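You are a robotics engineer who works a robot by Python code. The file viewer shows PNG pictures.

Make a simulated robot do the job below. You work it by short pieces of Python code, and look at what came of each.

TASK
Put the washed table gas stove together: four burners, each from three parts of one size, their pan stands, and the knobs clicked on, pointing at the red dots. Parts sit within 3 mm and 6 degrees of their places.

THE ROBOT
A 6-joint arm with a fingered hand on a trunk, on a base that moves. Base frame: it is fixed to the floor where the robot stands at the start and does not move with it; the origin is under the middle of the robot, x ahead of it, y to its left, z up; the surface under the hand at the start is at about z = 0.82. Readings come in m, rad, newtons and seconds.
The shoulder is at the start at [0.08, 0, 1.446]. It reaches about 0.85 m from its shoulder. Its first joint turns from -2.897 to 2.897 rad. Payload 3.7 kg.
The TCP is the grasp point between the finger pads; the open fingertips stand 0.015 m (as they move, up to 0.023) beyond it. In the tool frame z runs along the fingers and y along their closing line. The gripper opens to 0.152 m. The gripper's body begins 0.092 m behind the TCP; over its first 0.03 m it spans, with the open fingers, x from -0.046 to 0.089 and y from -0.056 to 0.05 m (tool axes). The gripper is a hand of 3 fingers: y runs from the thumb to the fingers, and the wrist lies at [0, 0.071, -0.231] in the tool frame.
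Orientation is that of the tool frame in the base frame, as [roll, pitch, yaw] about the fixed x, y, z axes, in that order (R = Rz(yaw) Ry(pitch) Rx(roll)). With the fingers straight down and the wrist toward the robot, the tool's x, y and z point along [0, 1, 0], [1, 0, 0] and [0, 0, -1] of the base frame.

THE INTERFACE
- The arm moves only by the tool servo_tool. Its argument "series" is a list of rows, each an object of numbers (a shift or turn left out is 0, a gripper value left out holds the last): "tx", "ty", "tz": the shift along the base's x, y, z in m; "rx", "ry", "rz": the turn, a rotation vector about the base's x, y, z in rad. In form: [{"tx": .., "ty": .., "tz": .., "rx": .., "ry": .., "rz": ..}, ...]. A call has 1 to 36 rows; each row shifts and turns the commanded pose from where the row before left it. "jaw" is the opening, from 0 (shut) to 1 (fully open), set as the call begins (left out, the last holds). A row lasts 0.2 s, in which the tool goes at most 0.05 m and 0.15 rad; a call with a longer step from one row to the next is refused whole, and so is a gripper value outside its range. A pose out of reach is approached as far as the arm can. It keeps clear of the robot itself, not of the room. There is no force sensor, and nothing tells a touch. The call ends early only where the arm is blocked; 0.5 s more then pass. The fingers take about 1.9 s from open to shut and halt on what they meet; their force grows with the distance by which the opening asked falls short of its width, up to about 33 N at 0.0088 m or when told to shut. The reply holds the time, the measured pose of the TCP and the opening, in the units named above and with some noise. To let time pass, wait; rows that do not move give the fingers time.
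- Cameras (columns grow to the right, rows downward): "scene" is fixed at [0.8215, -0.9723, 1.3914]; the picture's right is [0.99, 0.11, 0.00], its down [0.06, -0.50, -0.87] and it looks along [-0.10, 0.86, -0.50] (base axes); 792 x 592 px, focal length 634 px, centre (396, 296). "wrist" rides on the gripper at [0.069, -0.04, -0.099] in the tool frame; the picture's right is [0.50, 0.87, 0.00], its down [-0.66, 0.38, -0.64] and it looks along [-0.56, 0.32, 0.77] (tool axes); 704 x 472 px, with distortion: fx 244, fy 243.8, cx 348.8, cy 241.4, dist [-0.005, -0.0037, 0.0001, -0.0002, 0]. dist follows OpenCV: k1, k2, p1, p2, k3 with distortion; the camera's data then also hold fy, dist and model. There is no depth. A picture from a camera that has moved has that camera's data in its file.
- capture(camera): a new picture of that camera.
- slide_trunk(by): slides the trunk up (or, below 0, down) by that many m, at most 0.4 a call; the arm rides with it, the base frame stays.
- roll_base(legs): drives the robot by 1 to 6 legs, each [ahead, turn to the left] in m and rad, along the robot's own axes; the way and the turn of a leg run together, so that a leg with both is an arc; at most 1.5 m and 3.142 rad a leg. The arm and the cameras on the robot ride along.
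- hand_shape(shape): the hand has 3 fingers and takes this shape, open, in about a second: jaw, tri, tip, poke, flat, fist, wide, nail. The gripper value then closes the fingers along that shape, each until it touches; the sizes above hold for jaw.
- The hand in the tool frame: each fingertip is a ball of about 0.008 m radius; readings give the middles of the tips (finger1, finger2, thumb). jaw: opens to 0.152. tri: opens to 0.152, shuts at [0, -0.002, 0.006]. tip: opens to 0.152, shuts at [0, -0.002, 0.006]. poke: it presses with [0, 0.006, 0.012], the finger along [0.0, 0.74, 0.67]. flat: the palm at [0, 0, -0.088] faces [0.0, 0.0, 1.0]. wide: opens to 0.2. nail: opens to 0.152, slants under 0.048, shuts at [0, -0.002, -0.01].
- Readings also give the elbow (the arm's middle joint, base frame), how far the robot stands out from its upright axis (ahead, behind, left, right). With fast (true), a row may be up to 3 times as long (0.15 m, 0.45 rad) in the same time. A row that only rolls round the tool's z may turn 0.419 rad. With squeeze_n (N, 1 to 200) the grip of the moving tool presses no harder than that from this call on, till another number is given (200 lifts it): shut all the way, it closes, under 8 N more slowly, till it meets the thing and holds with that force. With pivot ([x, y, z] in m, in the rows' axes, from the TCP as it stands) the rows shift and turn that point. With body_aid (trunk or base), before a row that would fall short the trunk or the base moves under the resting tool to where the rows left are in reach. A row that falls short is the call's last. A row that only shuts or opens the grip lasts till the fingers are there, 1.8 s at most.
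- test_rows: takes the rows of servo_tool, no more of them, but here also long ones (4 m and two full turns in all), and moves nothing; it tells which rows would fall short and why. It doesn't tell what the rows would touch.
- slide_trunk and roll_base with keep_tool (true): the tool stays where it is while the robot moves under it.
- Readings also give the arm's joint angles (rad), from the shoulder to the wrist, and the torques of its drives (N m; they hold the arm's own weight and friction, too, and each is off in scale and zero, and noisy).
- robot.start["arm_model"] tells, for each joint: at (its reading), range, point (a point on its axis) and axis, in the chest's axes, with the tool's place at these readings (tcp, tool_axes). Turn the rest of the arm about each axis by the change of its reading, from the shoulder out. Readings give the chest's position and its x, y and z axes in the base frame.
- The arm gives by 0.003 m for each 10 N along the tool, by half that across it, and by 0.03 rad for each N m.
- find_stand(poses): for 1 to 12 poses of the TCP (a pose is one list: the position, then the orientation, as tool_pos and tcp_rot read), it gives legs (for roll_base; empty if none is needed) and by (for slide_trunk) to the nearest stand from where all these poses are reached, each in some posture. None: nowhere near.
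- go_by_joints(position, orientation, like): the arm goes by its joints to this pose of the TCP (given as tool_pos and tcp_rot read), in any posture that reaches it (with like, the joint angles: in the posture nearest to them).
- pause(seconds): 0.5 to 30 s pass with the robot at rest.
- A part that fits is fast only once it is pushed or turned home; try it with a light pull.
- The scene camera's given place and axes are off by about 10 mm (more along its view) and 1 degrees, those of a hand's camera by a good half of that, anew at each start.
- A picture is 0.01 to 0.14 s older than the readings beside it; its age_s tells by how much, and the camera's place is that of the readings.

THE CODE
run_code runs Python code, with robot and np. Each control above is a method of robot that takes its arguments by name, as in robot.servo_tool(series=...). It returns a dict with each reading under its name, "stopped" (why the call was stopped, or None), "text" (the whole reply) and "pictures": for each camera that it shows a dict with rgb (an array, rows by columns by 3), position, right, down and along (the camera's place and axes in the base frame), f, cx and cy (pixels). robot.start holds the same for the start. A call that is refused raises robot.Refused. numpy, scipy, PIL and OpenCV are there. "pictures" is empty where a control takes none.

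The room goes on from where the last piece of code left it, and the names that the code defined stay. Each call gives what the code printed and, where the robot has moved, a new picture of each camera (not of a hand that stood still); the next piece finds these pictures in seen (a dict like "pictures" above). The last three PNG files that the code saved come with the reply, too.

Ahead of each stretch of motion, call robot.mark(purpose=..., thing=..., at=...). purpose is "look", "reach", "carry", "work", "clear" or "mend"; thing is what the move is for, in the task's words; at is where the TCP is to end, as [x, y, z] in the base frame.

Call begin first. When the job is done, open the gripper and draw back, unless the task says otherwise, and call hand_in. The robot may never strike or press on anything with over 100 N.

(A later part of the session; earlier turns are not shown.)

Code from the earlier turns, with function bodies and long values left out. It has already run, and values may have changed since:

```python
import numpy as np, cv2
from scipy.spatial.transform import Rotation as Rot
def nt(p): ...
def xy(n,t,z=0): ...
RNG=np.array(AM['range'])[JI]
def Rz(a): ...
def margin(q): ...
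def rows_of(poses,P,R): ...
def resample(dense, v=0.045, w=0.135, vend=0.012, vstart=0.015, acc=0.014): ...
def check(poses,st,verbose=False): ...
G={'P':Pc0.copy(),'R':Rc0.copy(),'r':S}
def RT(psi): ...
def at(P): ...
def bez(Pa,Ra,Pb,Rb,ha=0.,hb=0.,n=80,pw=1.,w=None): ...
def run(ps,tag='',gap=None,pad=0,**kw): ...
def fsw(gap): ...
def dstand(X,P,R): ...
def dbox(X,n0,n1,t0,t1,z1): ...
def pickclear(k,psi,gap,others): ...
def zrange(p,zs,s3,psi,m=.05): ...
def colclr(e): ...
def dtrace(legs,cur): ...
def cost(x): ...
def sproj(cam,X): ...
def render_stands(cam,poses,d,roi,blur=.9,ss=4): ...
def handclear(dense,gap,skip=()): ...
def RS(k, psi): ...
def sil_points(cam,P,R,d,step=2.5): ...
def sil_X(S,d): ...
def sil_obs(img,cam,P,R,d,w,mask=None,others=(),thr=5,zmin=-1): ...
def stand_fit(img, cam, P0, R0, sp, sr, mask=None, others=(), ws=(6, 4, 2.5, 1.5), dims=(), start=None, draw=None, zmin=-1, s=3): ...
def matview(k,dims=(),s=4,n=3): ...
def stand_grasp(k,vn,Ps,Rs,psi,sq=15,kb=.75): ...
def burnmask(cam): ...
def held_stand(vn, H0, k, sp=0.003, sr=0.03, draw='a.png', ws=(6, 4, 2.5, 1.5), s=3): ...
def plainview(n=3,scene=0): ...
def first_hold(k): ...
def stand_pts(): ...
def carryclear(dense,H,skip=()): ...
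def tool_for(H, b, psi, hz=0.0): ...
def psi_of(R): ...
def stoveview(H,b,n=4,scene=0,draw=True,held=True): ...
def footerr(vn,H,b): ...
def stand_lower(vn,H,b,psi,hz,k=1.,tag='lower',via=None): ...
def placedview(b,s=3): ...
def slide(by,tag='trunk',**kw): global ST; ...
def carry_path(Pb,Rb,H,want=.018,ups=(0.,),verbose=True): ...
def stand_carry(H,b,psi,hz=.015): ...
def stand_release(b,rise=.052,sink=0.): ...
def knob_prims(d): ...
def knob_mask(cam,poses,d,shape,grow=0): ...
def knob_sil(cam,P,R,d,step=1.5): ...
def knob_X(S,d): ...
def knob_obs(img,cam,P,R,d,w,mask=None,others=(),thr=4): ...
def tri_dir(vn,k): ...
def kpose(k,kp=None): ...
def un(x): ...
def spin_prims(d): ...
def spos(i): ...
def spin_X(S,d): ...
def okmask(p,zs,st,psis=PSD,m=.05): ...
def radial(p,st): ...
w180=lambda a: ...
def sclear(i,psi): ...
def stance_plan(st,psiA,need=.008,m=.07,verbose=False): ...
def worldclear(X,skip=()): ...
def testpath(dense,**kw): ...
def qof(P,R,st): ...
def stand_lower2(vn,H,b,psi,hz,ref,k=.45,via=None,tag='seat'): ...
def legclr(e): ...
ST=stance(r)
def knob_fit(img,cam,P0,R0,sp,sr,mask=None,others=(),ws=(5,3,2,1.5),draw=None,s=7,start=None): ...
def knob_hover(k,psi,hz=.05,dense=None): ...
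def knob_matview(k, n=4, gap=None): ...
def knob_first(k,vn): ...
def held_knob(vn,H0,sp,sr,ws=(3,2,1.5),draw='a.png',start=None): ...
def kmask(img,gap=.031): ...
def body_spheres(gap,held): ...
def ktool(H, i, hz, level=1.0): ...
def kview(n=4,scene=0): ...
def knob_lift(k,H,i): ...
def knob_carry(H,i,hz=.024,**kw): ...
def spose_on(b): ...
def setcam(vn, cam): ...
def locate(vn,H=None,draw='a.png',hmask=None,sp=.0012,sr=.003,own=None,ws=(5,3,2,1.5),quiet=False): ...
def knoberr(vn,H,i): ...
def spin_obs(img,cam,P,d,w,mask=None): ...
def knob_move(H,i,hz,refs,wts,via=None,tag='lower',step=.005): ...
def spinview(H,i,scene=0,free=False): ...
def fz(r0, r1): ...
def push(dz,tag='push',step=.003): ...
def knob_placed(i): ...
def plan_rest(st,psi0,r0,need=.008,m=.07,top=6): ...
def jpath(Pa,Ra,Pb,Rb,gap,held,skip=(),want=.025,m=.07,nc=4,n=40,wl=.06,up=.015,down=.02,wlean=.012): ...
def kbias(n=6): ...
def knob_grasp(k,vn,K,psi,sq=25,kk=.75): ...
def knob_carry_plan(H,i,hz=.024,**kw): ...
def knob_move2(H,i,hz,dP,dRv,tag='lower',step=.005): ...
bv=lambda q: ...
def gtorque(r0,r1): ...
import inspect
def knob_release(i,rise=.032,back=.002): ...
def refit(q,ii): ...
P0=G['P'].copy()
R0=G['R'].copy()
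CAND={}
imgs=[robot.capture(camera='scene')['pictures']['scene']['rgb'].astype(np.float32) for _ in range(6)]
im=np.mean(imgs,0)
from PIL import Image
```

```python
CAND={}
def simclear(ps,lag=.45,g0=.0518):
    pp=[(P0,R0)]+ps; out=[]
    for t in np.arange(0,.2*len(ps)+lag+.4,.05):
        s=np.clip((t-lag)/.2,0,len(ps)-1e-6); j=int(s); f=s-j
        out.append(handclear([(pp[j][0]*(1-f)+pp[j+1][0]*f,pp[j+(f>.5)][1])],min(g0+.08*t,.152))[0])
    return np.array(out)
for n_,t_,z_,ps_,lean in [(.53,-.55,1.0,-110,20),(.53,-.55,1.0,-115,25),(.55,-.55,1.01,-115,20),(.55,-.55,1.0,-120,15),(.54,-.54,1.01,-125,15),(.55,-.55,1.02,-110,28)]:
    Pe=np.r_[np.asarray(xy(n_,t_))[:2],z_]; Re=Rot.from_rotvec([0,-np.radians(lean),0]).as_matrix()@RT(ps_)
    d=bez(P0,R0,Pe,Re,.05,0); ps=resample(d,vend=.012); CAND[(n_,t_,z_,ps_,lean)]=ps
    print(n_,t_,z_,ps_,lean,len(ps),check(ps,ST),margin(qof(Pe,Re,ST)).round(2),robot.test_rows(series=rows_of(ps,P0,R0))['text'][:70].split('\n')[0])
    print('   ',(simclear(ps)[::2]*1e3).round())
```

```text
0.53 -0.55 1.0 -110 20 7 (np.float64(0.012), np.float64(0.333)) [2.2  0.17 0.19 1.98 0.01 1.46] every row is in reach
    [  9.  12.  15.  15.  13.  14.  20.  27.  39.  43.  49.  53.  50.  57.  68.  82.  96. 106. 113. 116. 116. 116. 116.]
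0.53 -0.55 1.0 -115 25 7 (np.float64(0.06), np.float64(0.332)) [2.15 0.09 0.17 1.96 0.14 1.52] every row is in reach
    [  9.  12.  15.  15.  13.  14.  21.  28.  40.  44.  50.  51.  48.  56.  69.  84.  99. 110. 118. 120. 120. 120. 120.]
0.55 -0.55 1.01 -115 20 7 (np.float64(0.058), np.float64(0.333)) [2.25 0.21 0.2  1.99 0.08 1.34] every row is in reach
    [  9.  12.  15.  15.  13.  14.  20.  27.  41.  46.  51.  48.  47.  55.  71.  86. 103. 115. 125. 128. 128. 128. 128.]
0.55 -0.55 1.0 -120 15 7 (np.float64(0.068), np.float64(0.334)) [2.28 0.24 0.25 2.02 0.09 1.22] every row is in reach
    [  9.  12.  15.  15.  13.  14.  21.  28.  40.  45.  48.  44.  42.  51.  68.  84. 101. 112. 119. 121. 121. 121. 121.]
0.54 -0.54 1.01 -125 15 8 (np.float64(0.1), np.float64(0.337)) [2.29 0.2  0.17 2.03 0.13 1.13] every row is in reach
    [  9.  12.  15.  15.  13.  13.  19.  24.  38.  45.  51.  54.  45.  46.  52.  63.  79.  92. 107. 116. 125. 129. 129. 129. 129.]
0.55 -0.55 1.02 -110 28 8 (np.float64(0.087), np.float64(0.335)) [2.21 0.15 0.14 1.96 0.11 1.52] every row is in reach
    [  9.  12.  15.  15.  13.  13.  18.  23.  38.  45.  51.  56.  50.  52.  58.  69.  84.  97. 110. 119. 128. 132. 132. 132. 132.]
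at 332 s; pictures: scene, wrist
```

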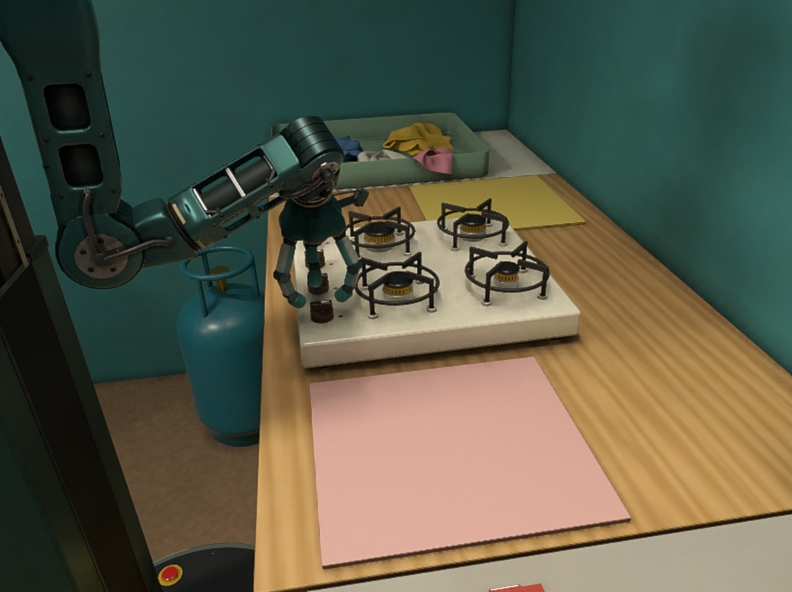

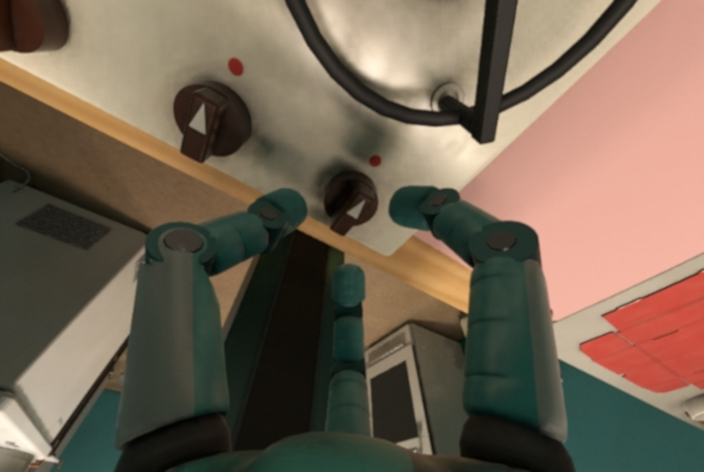

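```python
import dis
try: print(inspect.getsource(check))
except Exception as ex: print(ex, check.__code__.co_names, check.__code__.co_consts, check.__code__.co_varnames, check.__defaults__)
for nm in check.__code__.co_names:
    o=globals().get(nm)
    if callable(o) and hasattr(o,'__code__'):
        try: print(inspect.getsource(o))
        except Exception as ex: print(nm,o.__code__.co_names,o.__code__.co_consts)
print(qof(P0,R0,ST).round(2),RNG.round(2))
for c,ps in CAND.items(): print(c,np.array([qof(p_,R_,ST)[1] for p_,R_ in ps]).round(2))
```

```text
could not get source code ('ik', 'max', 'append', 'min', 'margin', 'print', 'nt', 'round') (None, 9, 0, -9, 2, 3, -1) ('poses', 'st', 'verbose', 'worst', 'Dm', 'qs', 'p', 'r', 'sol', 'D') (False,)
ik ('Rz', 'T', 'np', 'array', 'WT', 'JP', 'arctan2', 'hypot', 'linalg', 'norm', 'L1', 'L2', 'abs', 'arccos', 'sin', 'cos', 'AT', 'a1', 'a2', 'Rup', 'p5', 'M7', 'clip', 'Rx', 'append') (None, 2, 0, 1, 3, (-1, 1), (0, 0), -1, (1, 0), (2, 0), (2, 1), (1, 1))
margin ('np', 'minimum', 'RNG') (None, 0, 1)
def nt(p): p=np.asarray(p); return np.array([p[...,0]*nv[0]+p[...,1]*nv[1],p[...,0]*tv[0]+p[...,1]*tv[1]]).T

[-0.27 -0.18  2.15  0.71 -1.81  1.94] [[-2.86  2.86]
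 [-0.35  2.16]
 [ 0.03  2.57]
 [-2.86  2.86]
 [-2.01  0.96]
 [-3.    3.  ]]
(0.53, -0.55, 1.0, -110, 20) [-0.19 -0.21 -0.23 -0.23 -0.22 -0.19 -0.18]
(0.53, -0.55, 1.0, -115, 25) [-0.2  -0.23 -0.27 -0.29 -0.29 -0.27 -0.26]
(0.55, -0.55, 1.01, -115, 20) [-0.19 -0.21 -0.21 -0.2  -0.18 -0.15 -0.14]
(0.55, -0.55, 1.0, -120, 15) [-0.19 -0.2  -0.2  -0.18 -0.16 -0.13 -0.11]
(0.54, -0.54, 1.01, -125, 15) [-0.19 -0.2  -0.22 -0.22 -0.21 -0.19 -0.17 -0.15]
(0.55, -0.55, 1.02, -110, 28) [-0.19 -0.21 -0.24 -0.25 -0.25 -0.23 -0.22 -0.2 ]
at 332 s; pictures: none, as the robot has not moved
```

```python
ps=CAND[(0.55,-0.55,1.0,-120,15)]
robot.mark(purpose='clear',thing='stove',at=at(ps[-1][0]))
r=run(ps,'draw back',gap=.152); print(r['fingertips'])
imgs=[robot.capture(camera='wrist')['pictures']['wrist']['rgb'].astype(np.float32) for _ in range(5)]
im=np.mean(imgs,0)
Image.fromarray(np.clip(255*(im/255)**.8,0,255).astype(np.uint8)).resize((704*2,472*2),Image.BICUBIC).save('b.png')
imgs=[robot.capture(camera='scene')['pictures']['scene']['rgb'].astype(np.float32) for _ in range(6)]
im=np.mean(imgs,0)
Image.fromarray(np.clip(255*(im[185:345,280:590]/255)**.75,0,255).astype(np.uint8)).resize((310*5,160*5),Image.BICUBIC).save('a.png')
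```

```text
draw back t 333.9 stopped None nt [ 0.5497 -0.5498] z 1.0025 err mm [-0.3  0.1  2.5] rot mrad [ 6.8 -5.6 -5.6] gap 0.1511 chest z 1.4346
[[0.0725, 0.0424, 0.0071], [-0.073, 0.0421, 0.0069], [0.0, -0.0832, 0.0053]]
at 334 s; pictures: scene, wrist, b.png, a.png
```

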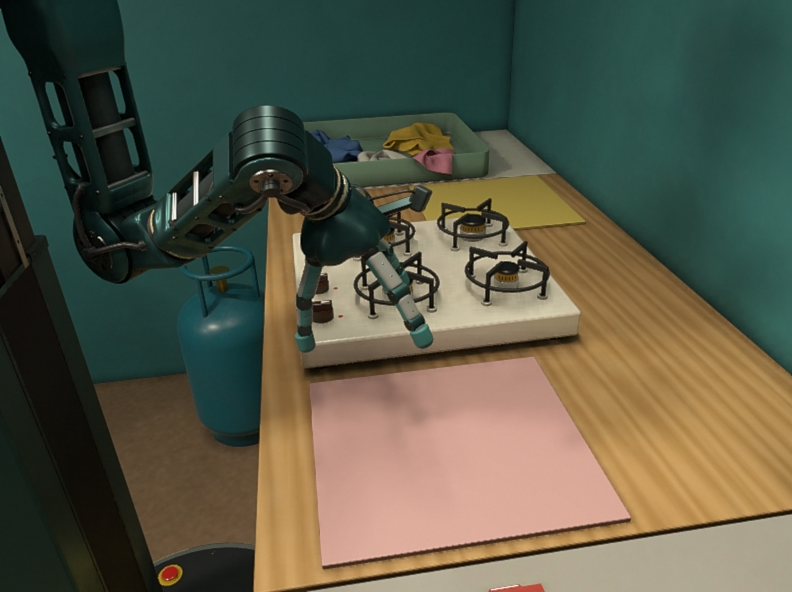

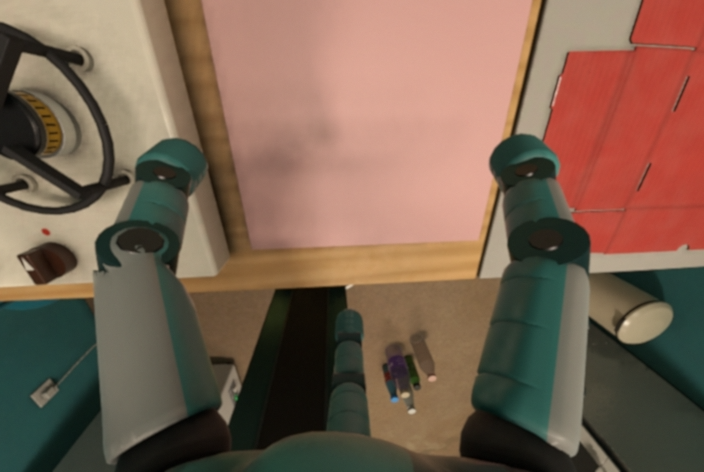

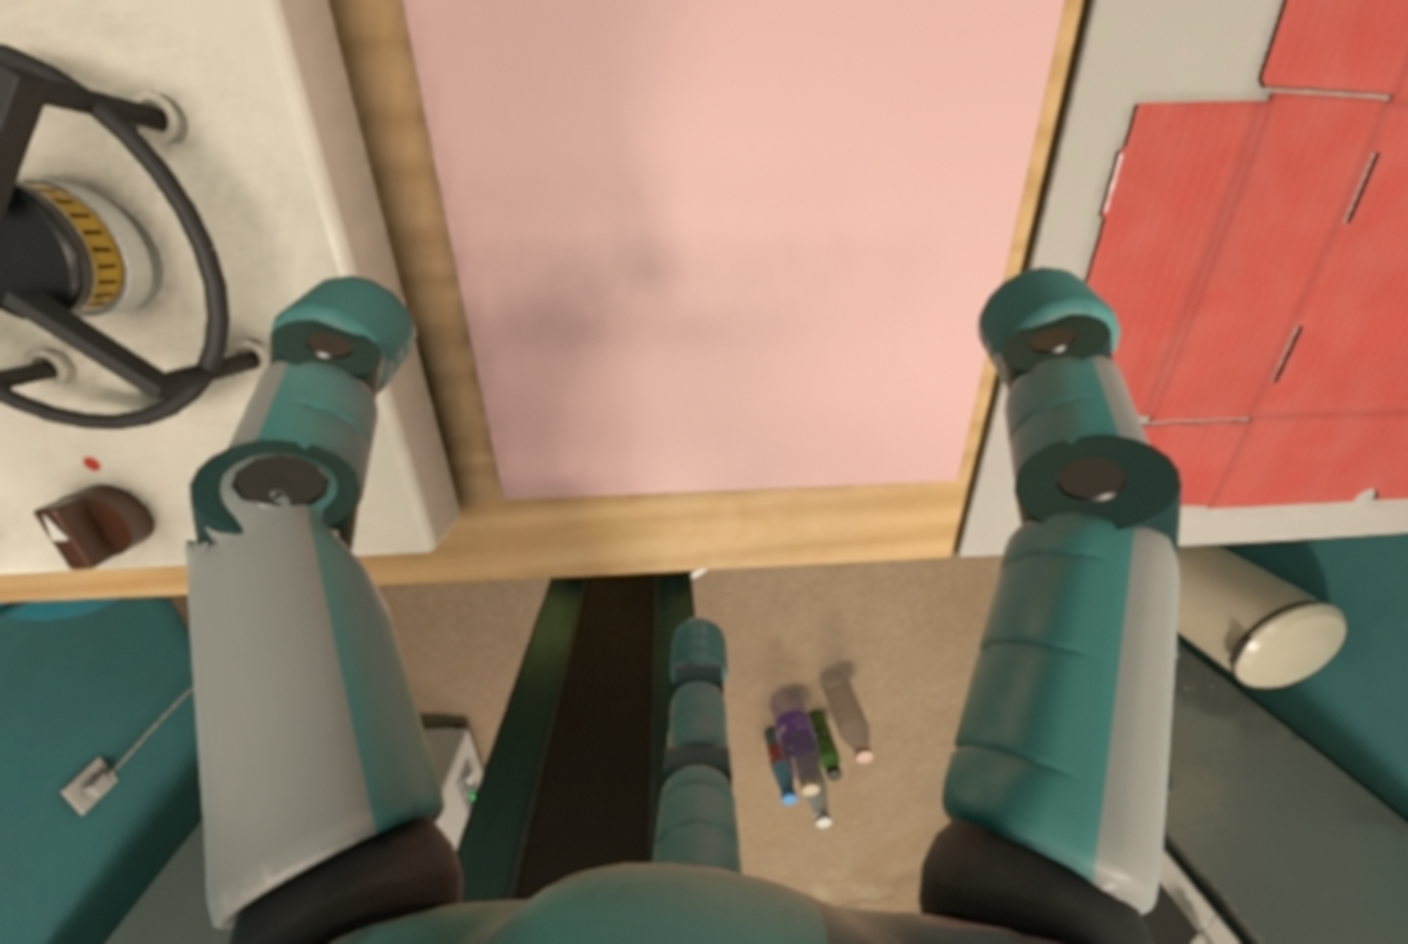

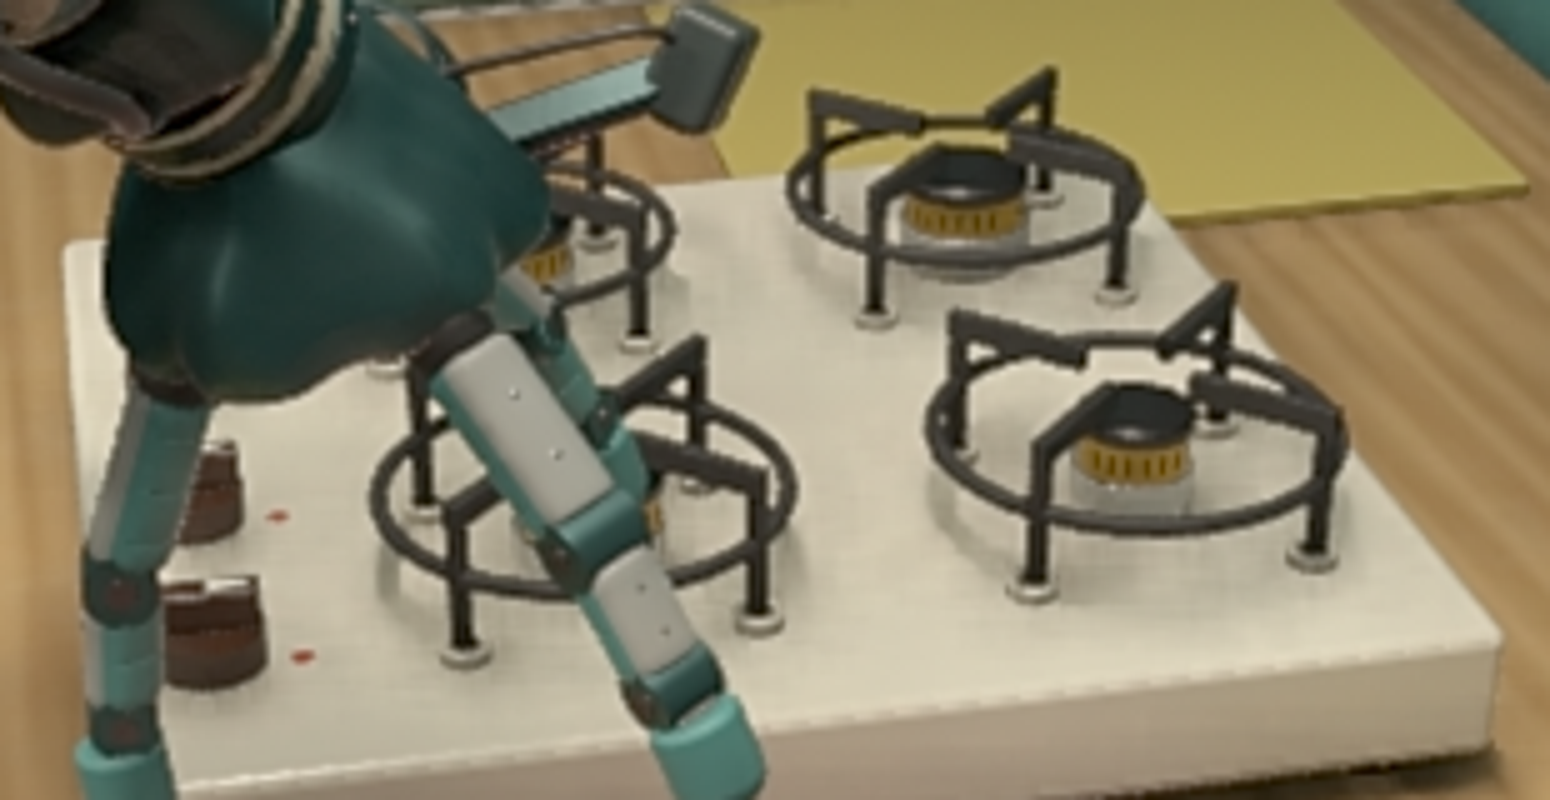

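Request:
hand_in()

```text
Handed in.
```

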